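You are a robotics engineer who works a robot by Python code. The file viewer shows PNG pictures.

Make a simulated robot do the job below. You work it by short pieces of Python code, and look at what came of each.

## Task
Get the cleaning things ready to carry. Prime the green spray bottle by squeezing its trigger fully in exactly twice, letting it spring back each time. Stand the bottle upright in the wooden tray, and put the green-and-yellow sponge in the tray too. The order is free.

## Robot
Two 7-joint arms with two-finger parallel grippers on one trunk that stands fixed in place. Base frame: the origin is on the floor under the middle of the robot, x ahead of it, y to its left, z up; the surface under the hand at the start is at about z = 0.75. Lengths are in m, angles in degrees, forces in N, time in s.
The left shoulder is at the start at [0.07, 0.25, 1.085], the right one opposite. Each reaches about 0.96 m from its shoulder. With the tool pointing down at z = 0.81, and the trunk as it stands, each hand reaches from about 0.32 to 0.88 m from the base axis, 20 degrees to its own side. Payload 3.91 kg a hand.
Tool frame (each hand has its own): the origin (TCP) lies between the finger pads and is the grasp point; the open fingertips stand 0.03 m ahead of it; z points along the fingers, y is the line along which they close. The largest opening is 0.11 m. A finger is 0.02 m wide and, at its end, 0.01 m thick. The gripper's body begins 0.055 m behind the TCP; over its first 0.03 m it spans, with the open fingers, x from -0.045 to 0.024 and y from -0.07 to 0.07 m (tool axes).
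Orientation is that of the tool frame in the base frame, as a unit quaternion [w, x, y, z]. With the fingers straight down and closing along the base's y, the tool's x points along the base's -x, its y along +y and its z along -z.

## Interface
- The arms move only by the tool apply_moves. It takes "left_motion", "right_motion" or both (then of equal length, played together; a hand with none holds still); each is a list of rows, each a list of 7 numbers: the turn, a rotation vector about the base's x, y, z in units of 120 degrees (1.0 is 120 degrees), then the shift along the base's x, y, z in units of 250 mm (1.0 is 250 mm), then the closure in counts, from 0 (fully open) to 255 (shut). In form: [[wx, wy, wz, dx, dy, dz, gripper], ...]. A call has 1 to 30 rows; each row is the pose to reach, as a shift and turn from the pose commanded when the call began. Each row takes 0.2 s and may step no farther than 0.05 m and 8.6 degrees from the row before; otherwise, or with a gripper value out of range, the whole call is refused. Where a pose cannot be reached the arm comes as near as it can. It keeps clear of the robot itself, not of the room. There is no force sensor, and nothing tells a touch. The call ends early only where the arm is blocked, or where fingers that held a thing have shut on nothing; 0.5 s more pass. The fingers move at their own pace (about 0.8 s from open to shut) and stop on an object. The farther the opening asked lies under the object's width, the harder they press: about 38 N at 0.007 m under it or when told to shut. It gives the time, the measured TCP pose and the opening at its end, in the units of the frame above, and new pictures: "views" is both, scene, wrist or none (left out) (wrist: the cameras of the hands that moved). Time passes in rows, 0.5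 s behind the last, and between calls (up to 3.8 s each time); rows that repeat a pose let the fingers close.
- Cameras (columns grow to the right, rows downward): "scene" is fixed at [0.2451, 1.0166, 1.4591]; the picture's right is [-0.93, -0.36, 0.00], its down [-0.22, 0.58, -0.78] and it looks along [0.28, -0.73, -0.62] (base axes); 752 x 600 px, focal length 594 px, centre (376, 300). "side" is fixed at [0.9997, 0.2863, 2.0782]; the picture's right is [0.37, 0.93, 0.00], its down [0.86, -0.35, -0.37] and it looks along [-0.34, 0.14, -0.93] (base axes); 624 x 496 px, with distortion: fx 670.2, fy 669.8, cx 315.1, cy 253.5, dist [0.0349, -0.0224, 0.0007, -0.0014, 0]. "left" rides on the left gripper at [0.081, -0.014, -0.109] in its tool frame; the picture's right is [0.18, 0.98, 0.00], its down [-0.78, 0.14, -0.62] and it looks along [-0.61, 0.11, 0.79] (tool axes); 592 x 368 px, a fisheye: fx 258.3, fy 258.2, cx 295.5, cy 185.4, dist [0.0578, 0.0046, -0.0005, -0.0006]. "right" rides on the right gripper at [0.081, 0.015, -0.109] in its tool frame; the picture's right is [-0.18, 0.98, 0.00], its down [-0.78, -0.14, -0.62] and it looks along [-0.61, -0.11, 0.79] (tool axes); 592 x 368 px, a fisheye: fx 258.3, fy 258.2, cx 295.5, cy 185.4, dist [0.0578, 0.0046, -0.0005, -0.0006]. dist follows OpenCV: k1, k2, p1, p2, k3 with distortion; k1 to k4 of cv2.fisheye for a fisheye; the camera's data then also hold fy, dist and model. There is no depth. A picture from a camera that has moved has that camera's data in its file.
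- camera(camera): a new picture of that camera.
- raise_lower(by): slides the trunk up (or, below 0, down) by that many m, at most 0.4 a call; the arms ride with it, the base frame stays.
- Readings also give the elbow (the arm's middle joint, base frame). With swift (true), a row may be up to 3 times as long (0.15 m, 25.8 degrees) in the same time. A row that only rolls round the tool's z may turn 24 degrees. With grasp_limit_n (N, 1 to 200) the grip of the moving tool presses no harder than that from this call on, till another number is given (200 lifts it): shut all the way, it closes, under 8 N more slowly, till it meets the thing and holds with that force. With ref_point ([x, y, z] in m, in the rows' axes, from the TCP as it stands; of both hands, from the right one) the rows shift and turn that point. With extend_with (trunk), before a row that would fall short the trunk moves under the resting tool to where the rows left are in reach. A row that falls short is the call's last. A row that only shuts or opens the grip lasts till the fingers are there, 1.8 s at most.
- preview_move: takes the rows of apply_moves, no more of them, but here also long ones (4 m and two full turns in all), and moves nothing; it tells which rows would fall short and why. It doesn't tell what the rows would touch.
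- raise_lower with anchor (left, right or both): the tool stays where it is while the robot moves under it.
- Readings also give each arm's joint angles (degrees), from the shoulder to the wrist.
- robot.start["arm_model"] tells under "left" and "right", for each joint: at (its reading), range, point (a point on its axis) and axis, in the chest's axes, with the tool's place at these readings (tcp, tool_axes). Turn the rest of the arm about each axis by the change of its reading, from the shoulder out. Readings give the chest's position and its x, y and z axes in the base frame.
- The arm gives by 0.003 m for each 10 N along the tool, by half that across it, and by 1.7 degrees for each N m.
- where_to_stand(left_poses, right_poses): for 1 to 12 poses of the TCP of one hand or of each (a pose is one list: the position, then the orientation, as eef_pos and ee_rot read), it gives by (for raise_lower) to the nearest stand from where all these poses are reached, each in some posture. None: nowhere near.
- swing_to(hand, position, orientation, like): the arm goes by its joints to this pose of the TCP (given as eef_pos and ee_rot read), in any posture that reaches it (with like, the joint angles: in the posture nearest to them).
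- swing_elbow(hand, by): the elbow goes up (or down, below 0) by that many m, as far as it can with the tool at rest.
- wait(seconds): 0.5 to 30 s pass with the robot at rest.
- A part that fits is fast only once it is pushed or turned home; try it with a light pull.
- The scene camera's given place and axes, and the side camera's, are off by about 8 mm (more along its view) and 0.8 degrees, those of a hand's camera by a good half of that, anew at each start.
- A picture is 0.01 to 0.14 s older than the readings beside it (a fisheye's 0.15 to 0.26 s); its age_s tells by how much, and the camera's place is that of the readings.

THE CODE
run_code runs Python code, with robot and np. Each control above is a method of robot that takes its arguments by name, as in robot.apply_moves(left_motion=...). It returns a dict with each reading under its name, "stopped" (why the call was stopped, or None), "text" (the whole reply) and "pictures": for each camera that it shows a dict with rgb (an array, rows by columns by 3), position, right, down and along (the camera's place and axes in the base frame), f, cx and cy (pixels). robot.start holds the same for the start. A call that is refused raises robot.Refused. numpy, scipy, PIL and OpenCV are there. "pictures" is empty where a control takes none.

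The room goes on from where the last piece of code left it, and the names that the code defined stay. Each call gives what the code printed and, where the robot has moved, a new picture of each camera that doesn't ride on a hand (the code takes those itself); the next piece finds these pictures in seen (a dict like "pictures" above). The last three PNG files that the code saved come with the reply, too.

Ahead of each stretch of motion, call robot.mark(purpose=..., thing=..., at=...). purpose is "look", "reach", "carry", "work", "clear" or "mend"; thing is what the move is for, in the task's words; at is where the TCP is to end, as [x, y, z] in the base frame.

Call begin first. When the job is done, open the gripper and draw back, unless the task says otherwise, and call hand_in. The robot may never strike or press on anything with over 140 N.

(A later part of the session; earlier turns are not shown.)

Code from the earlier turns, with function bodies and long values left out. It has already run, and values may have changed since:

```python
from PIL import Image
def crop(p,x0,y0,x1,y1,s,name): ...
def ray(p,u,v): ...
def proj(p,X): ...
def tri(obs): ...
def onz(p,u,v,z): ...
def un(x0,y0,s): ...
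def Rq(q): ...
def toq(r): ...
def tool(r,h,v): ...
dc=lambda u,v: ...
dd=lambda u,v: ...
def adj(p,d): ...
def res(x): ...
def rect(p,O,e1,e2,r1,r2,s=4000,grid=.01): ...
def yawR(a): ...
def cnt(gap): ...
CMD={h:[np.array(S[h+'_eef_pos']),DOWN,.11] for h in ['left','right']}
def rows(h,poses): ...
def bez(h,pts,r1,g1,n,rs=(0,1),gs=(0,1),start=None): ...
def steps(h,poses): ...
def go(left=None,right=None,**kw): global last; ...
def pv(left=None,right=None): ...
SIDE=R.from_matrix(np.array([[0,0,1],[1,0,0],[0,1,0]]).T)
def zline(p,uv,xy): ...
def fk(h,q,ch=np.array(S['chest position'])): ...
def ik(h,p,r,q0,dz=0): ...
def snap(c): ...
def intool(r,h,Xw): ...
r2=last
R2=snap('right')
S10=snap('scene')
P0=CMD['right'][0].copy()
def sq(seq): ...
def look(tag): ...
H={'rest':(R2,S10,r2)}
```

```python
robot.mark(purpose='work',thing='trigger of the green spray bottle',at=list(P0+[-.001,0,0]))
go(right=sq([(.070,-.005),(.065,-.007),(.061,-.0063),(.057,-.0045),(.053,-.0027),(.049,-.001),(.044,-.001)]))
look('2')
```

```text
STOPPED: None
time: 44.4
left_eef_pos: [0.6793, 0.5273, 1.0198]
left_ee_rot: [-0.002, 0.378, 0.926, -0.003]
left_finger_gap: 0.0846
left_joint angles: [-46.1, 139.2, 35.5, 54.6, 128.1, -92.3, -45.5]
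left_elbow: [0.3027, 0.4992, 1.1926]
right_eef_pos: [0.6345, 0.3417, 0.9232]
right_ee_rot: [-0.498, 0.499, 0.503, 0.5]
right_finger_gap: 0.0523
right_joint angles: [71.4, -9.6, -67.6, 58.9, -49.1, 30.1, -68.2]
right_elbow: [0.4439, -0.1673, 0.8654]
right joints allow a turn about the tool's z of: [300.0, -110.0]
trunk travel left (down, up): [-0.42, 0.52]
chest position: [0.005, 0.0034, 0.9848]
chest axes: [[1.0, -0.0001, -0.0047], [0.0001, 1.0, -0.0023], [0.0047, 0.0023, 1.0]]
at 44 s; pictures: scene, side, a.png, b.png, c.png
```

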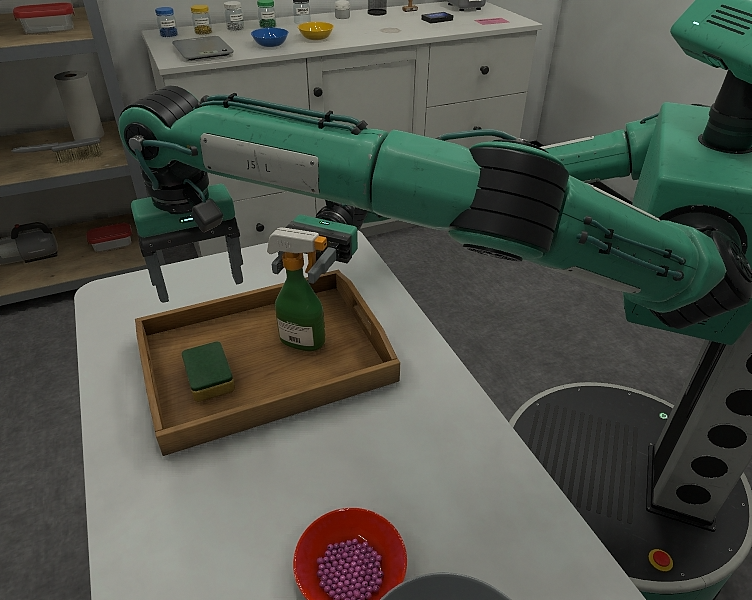

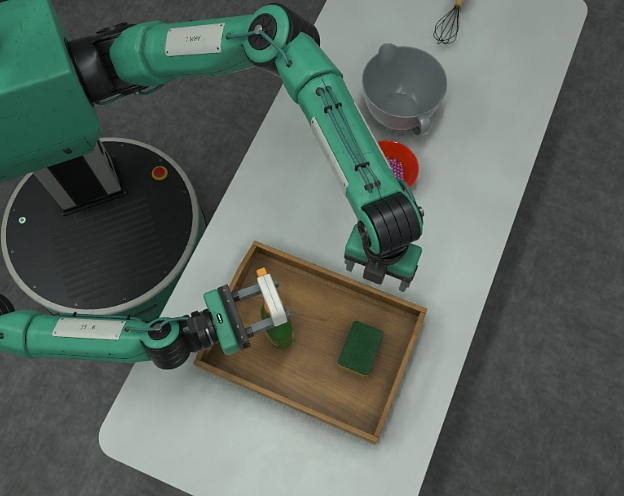

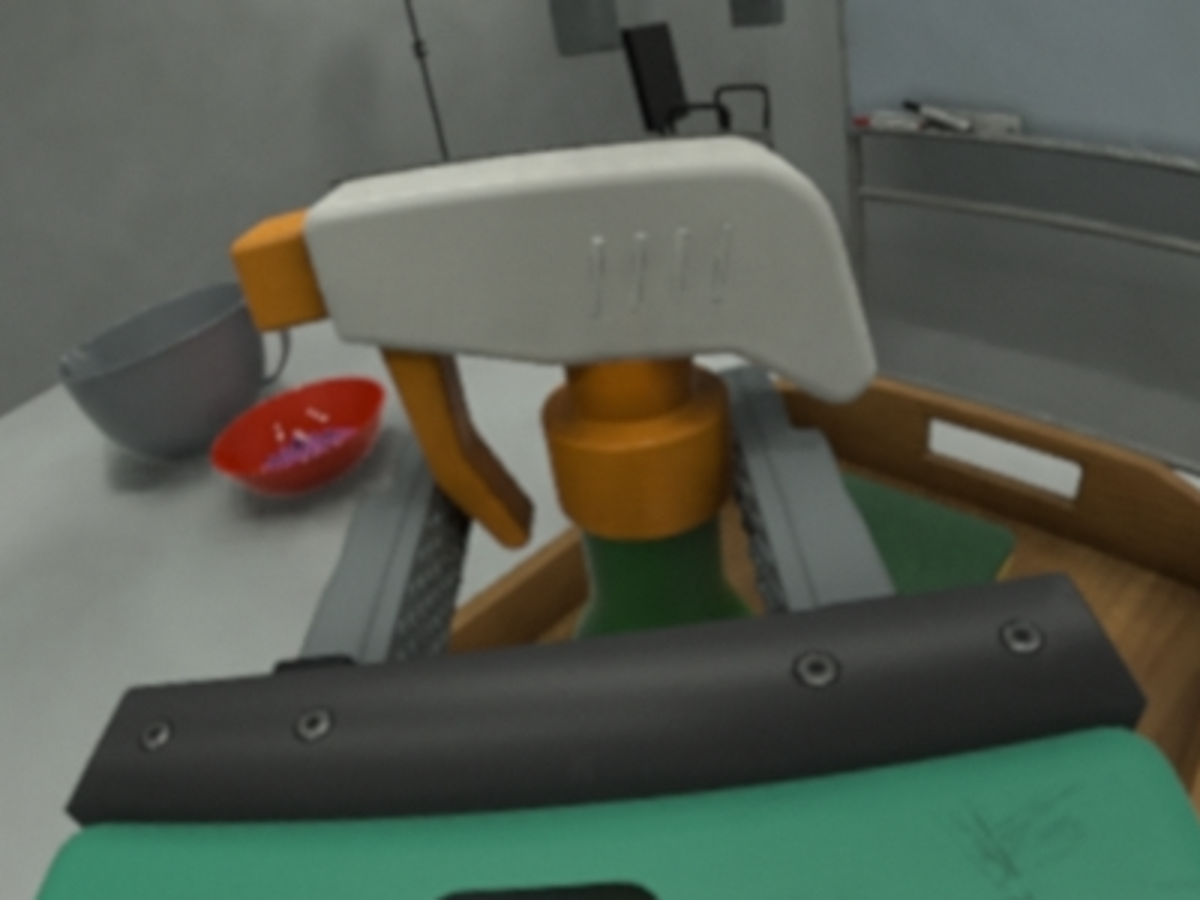

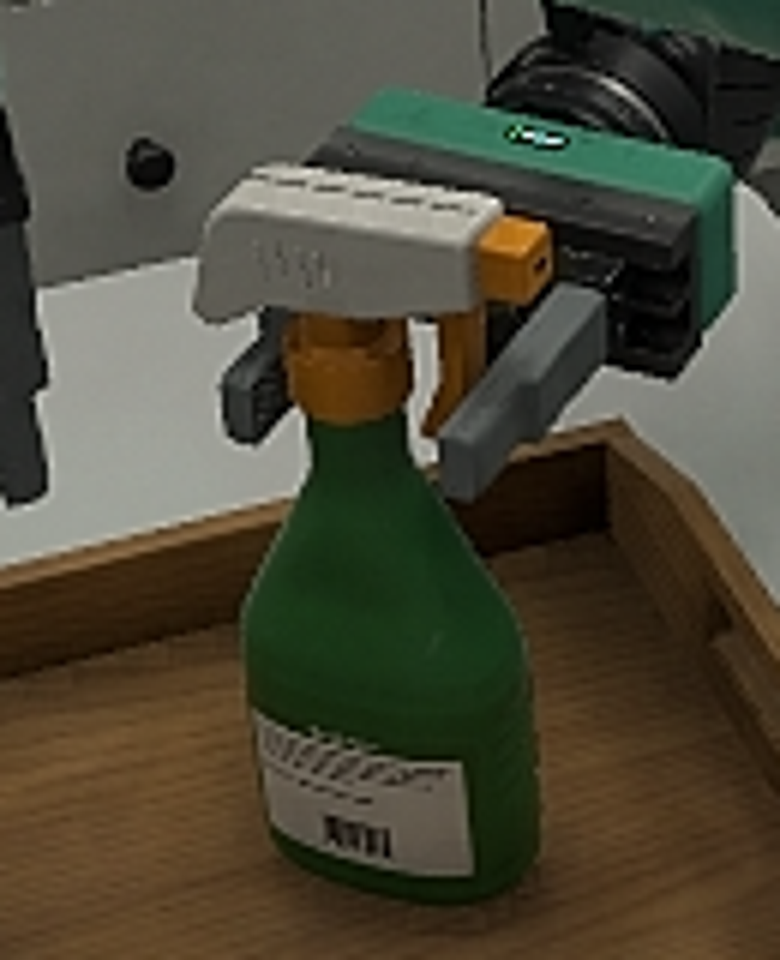

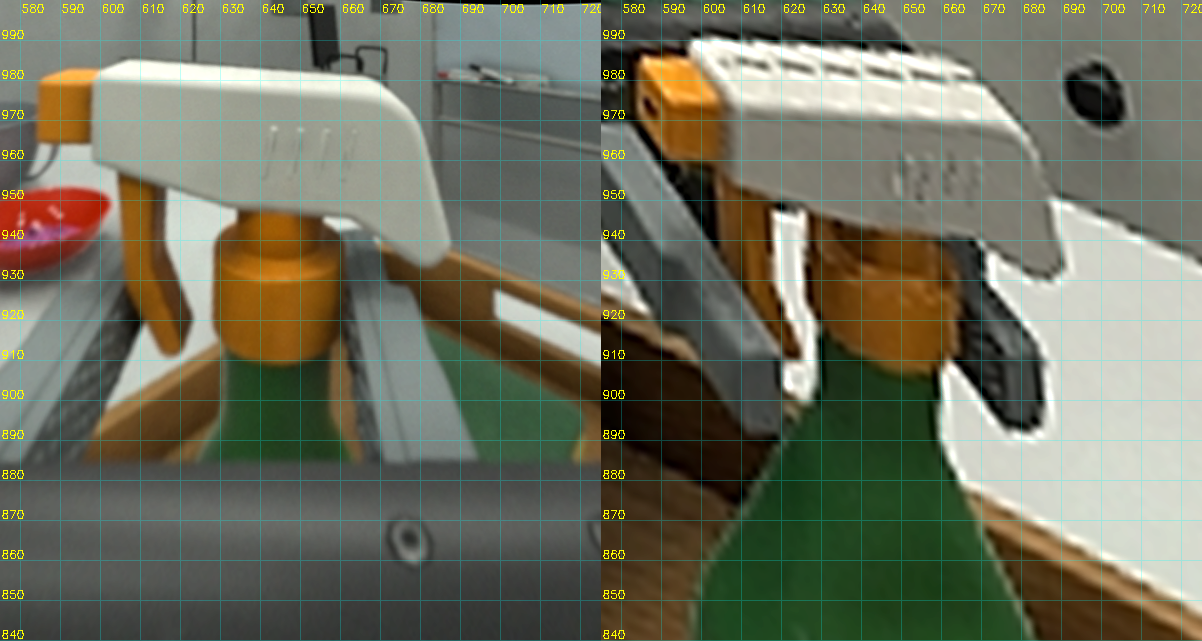

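```python
robot.mark(purpose='clear',thing='trigger of the green spray bottle',at=list(P0+[-.011,0,0]))
go(right=sq([(.052,-.002),(.057,-.0045),(.062,-.007),(.068,-.009),(.077,-.0105),(.086,-.011)]))
look('2r')
```

```text
STOPPED: None
time: 46.0
left_eef_pos: [0.6791, 0.5274, 1.0198]
left_ee_rot: [-0.002, 0.378, 0.926, -0.003]
left_finger_gap: 0.0846
left_joint angles: [-46.2, 139.2, 35.5, 54.5, 128.1, -92.3, -45.5]
left_elbow: [0.3027, 0.4992, 1.1926]
right_eef_pos: [0.6251, 0.3398, 0.9227]
right_ee_rot: [0.501, -0.5, -0.5, -0.499]
right_finger_gap: 0.0862
right_joint angles: [71.2, -8.7, -68.6, 61.6, -49.5, 28.2, -66.4]
right_elbow: [0.4445, -0.1702, 0.8662]
right joints allow a turn about the tool's z of: [300.0, -110.0]
trunk travel left (down, up): [-0.42, 0.52]
chest position: [0.0048, 0.0033, 0.9849]
chest axes: [[1.0, 0.0, -0.0044], [0.0, 1.0, -0.0022], [0.0044, 0.0022, 1.0]]
at 46 s; pictures: scene, side, a.png, b.png, c.png
```

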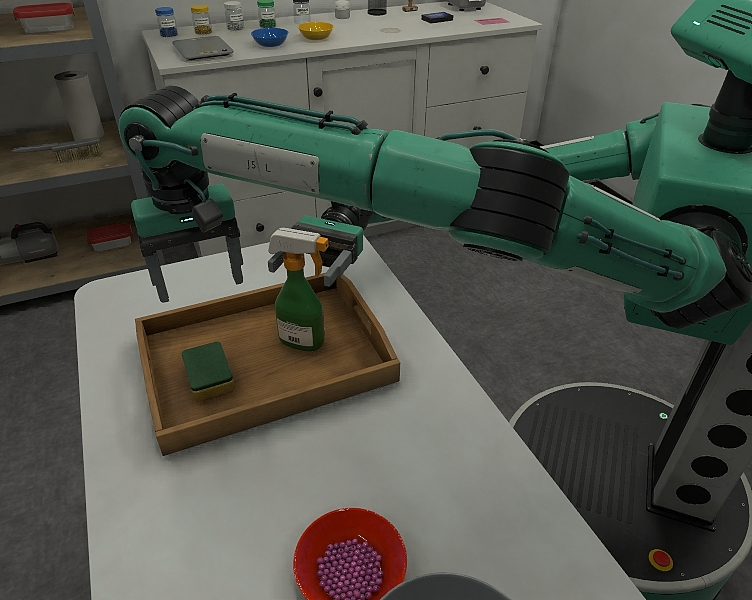

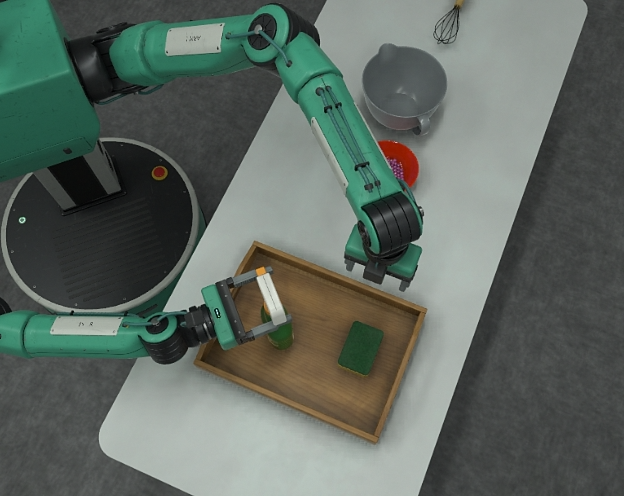

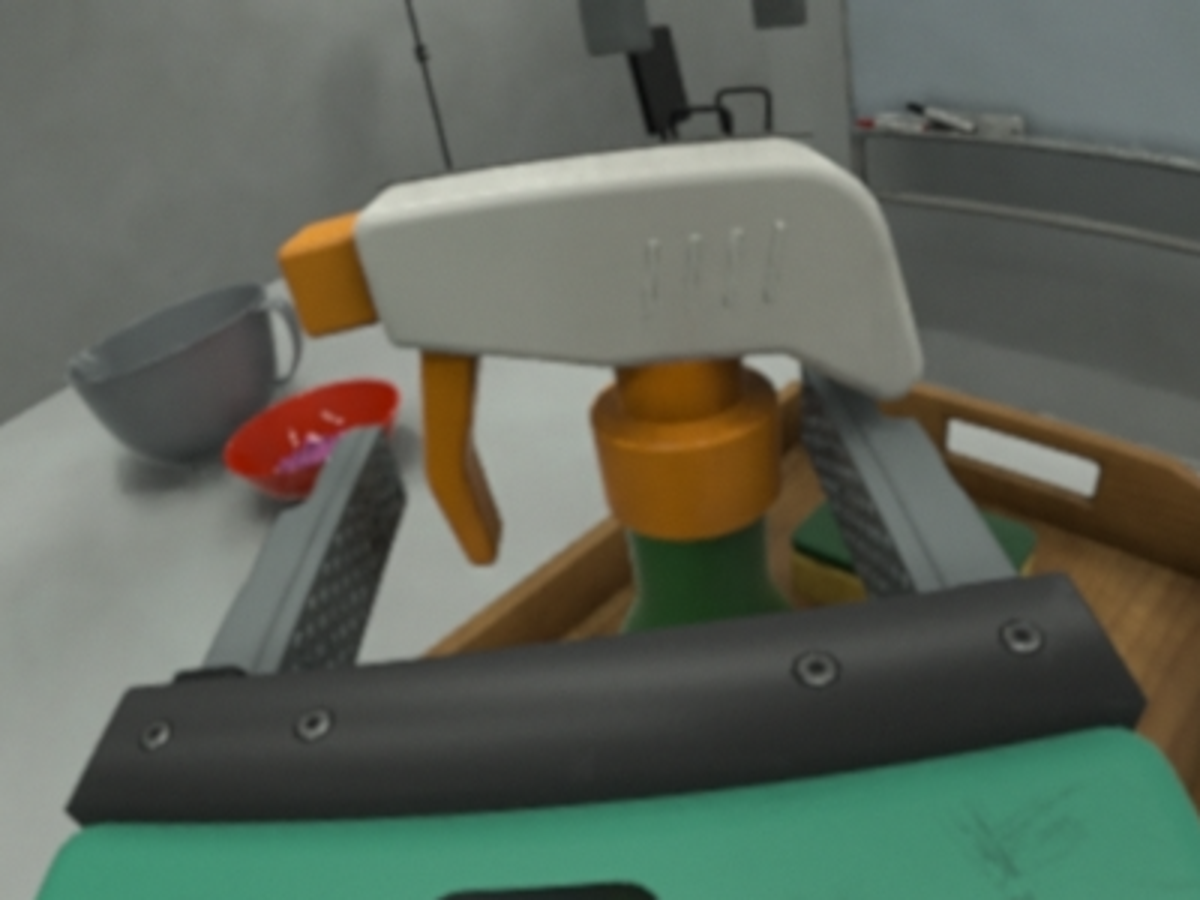

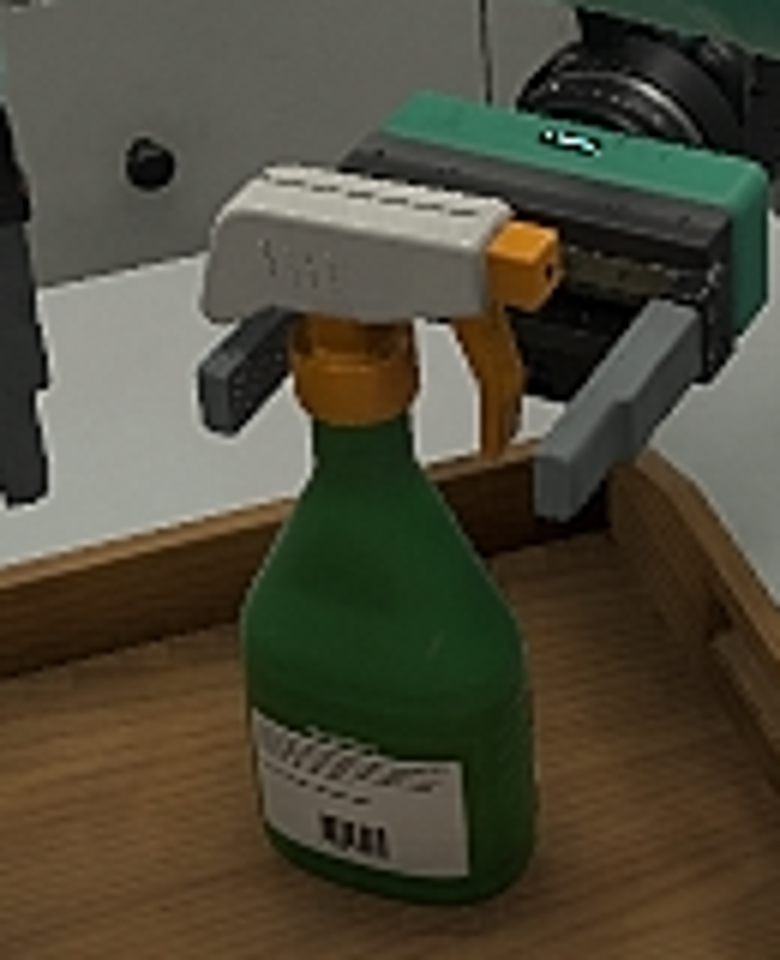

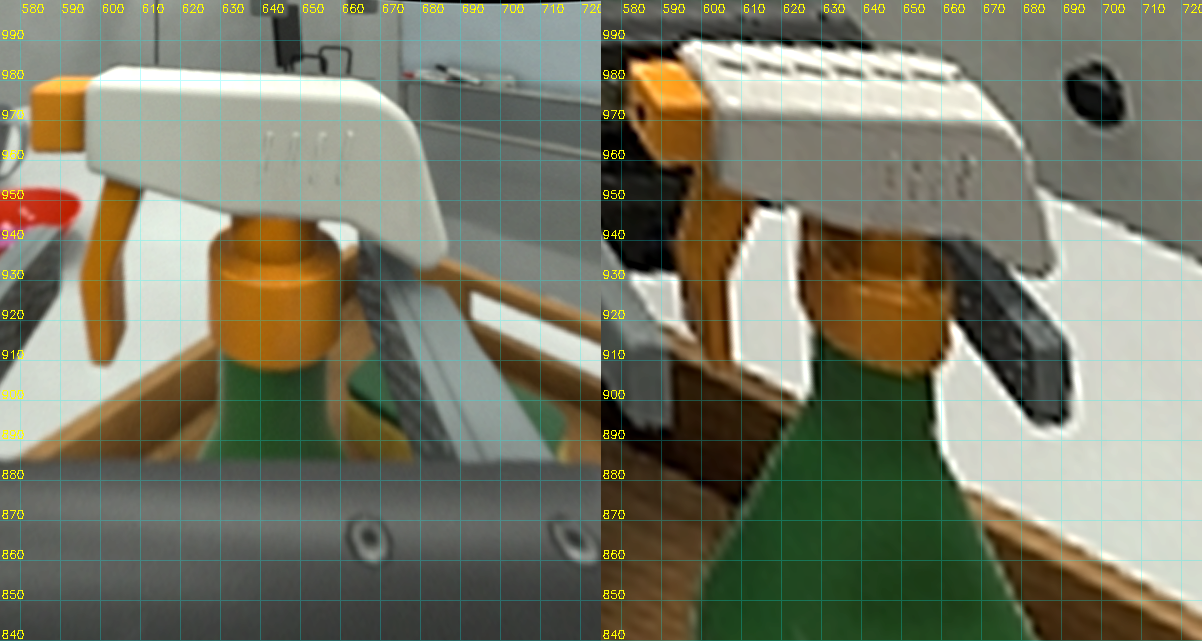

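```python
p=CMD['right'][0];E=np.array([.625,.19,.97])
robot.mark(purpose='clear',thing='green spray bottle',at=list(E))
m=bez('right',[p+[.002,-.05,-.002],p+[.002,-.09,-.003],p+[0,-.13,.005],E],SIDE,.11,10,gs=(.5,.9))
for q,_,g in m: print(q,round(g,3))
t=robot.preview_move(right_motion=rows('right',m))['text'];print(t)
if 'every row' in t: go(right=m)
crop(snap('right'),100,0,500,300,3,'a.png');crop(snap('scene'),120,200,420,470,4,'b.png');crop(snap('side'),180,220,450,460,4,'c.png')
```

```text
[0.6258 0.3346 0.9222] 0.086
[0.6263 0.3192 0.9217] 0.086
[0.6267 0.2993 0.9214] 0.086
[0.6269 0.2771 0.9222] 0.086
[0.6267 0.2547 0.9251] 0.086
[0.6263 0.2339 0.9311] 0.092
[0.6258 0.2162 0.9404] 0.098
[0.6254 0.2028 0.952 ] 0.104
[0.6251 0.1941 0.9632] 0.11
[0.625 0.19  0.97 ] 0.11
every row is in reach
STOPPED: None
time: 48.4
left_eef_pos: [0.679, 0.5273, 1.0199]
left_ee_rot: [-0.002, 0.378, 0.926, -0.003]
left_finger_gap: 0.0846
left_joint angles: [-46.2, 139.2, 35.5, 54.5, 128.1, -92.3, -45.6]
left_elbow: [0.3049, 0.5041, 1.1883]
right_eef_pos: [0.6226, 0.1867, 0.9706]
right_ee_rot: [-0.499, 0.5, 0.501, 0.501]
right_finger_gap: 0.1103
right_joint angles: [73.4, 12.9, -67.9, 83.7, -49.0, 29.1, -56.8]
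right_elbow: [0.4469, -0.3216, 0.8798]
right joints allow a turn about the tool's z of: [310.0, -120.0]
trunk travel left (down, up): [-0.42, 0.52]
chest position: [0.0047, 0.0025, 0.9849]
chest axes: [[1.0, 0.0, -0.0044], [0.0, 1.0, -0.0014], [0.0044, 0.0014, 1.0]]
at 48 s; pictures: scene, side, a.png, b.png, c.png
```

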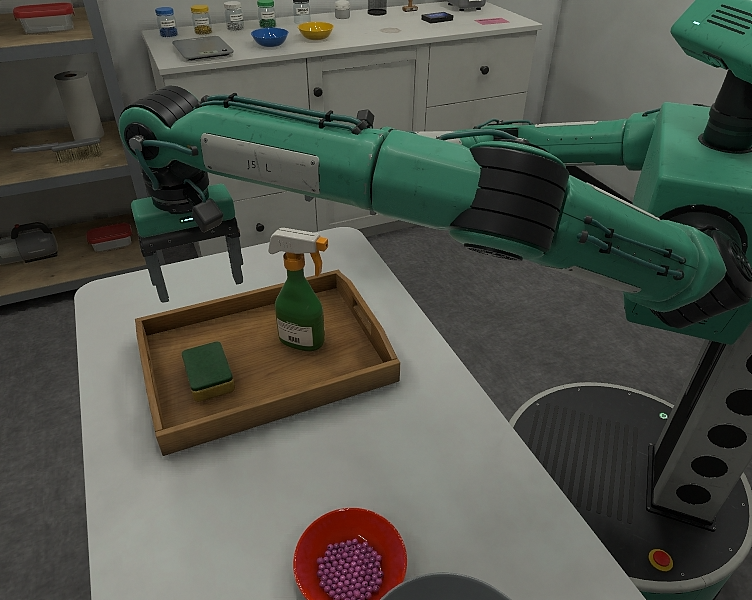

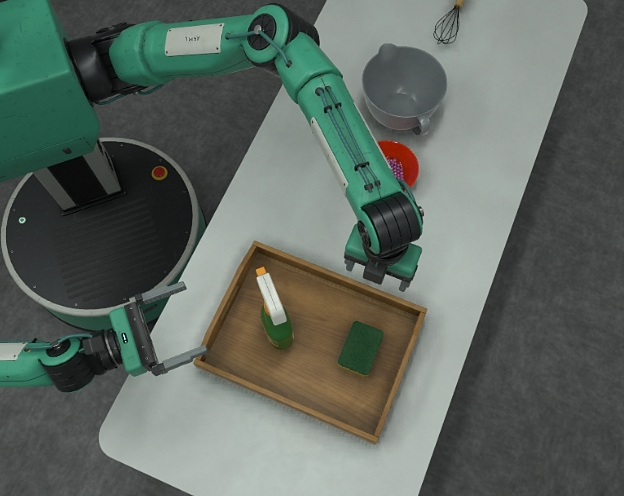

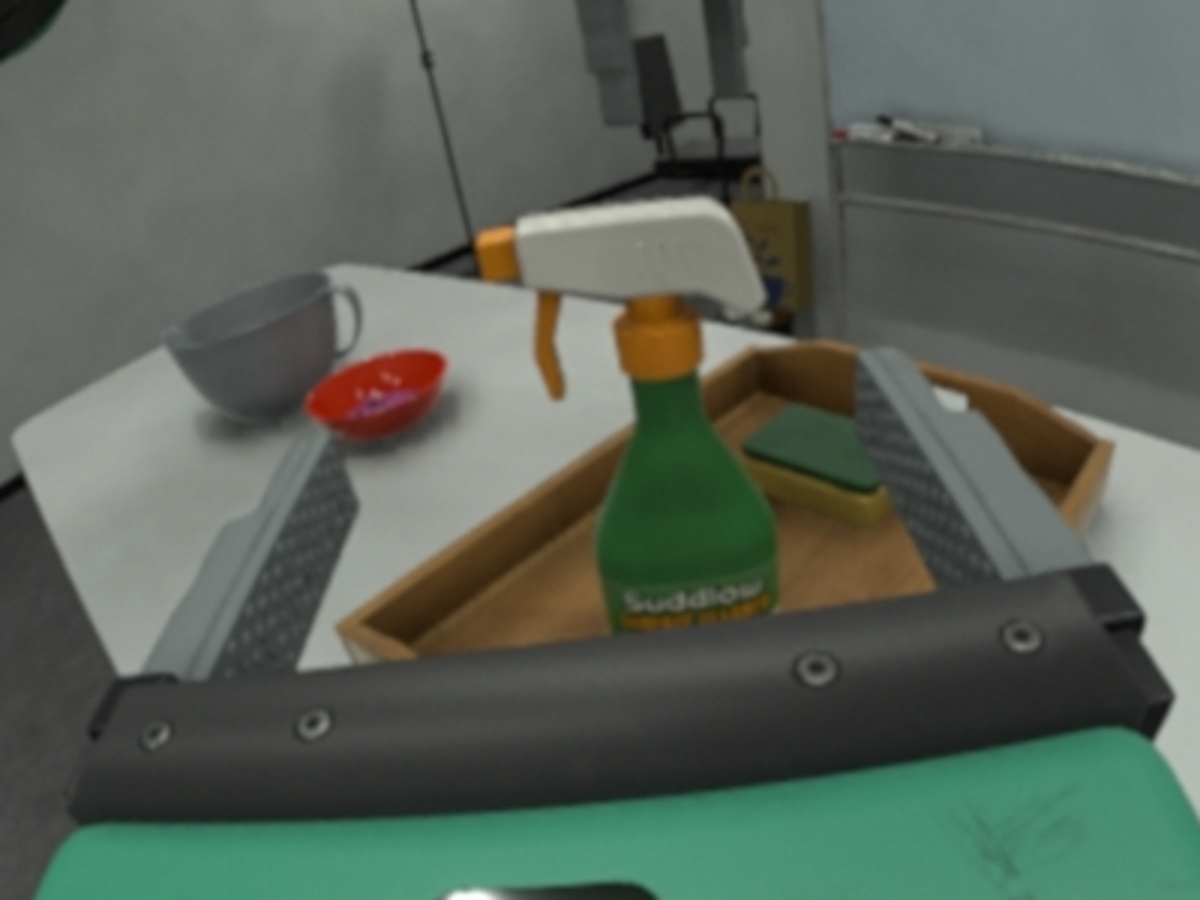

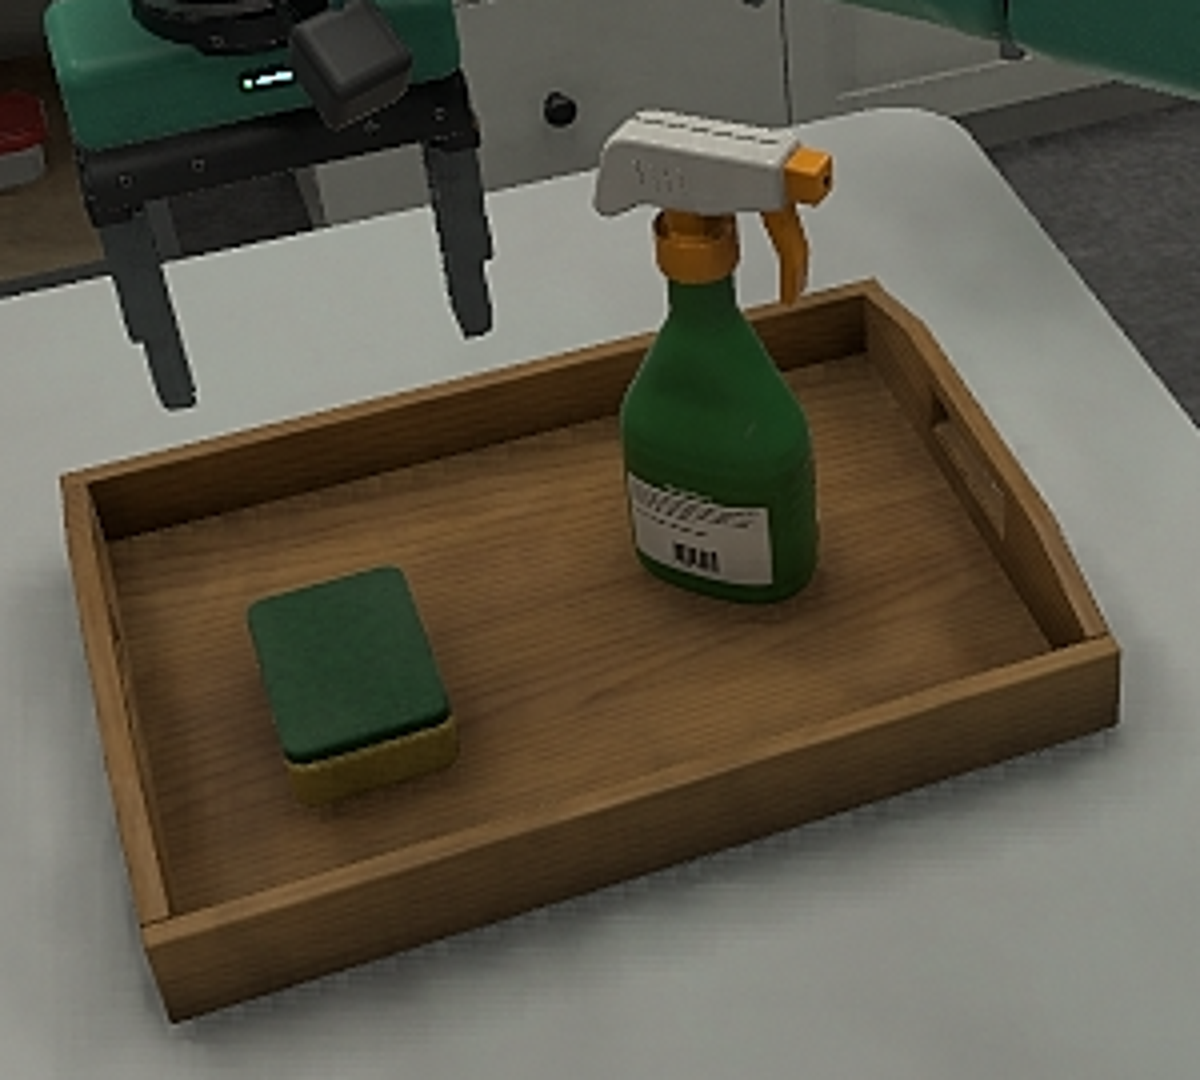

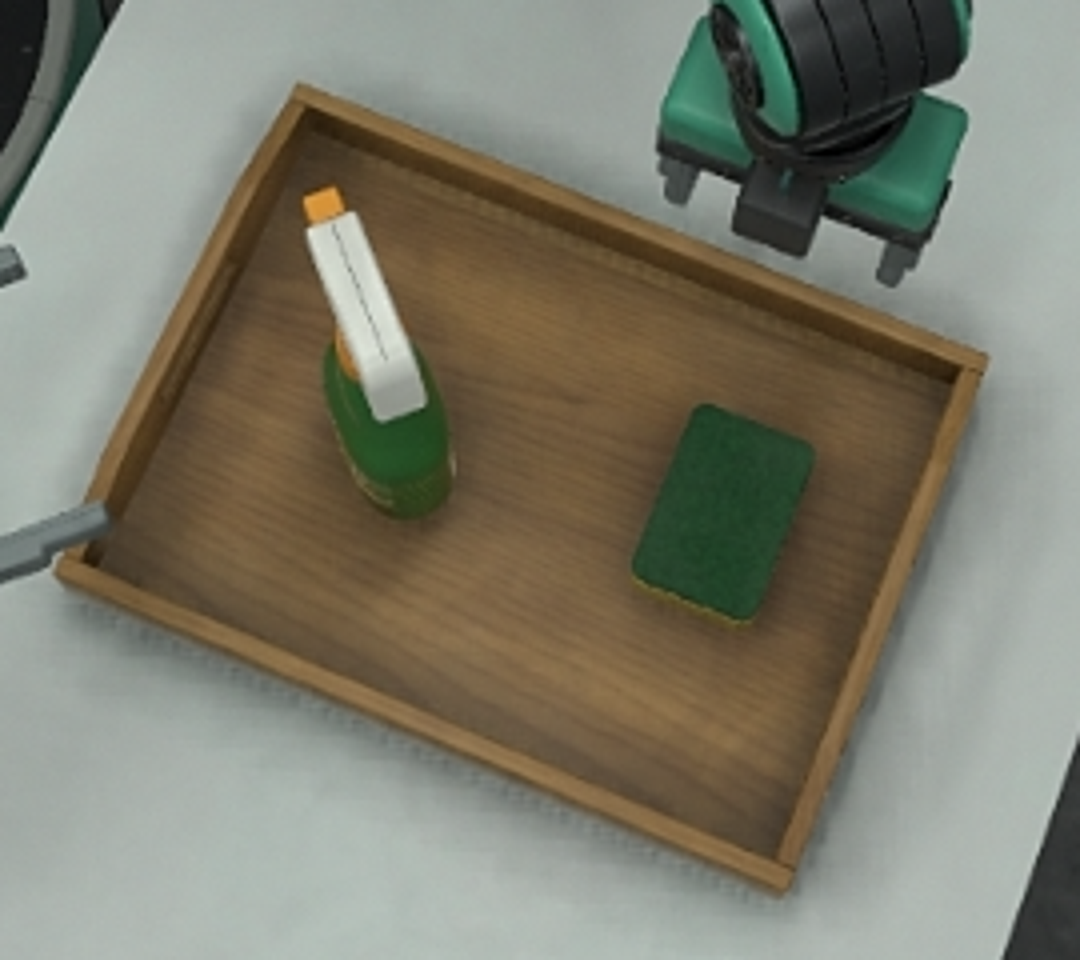

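Request:
hand_in()

```text
Handed in.
```

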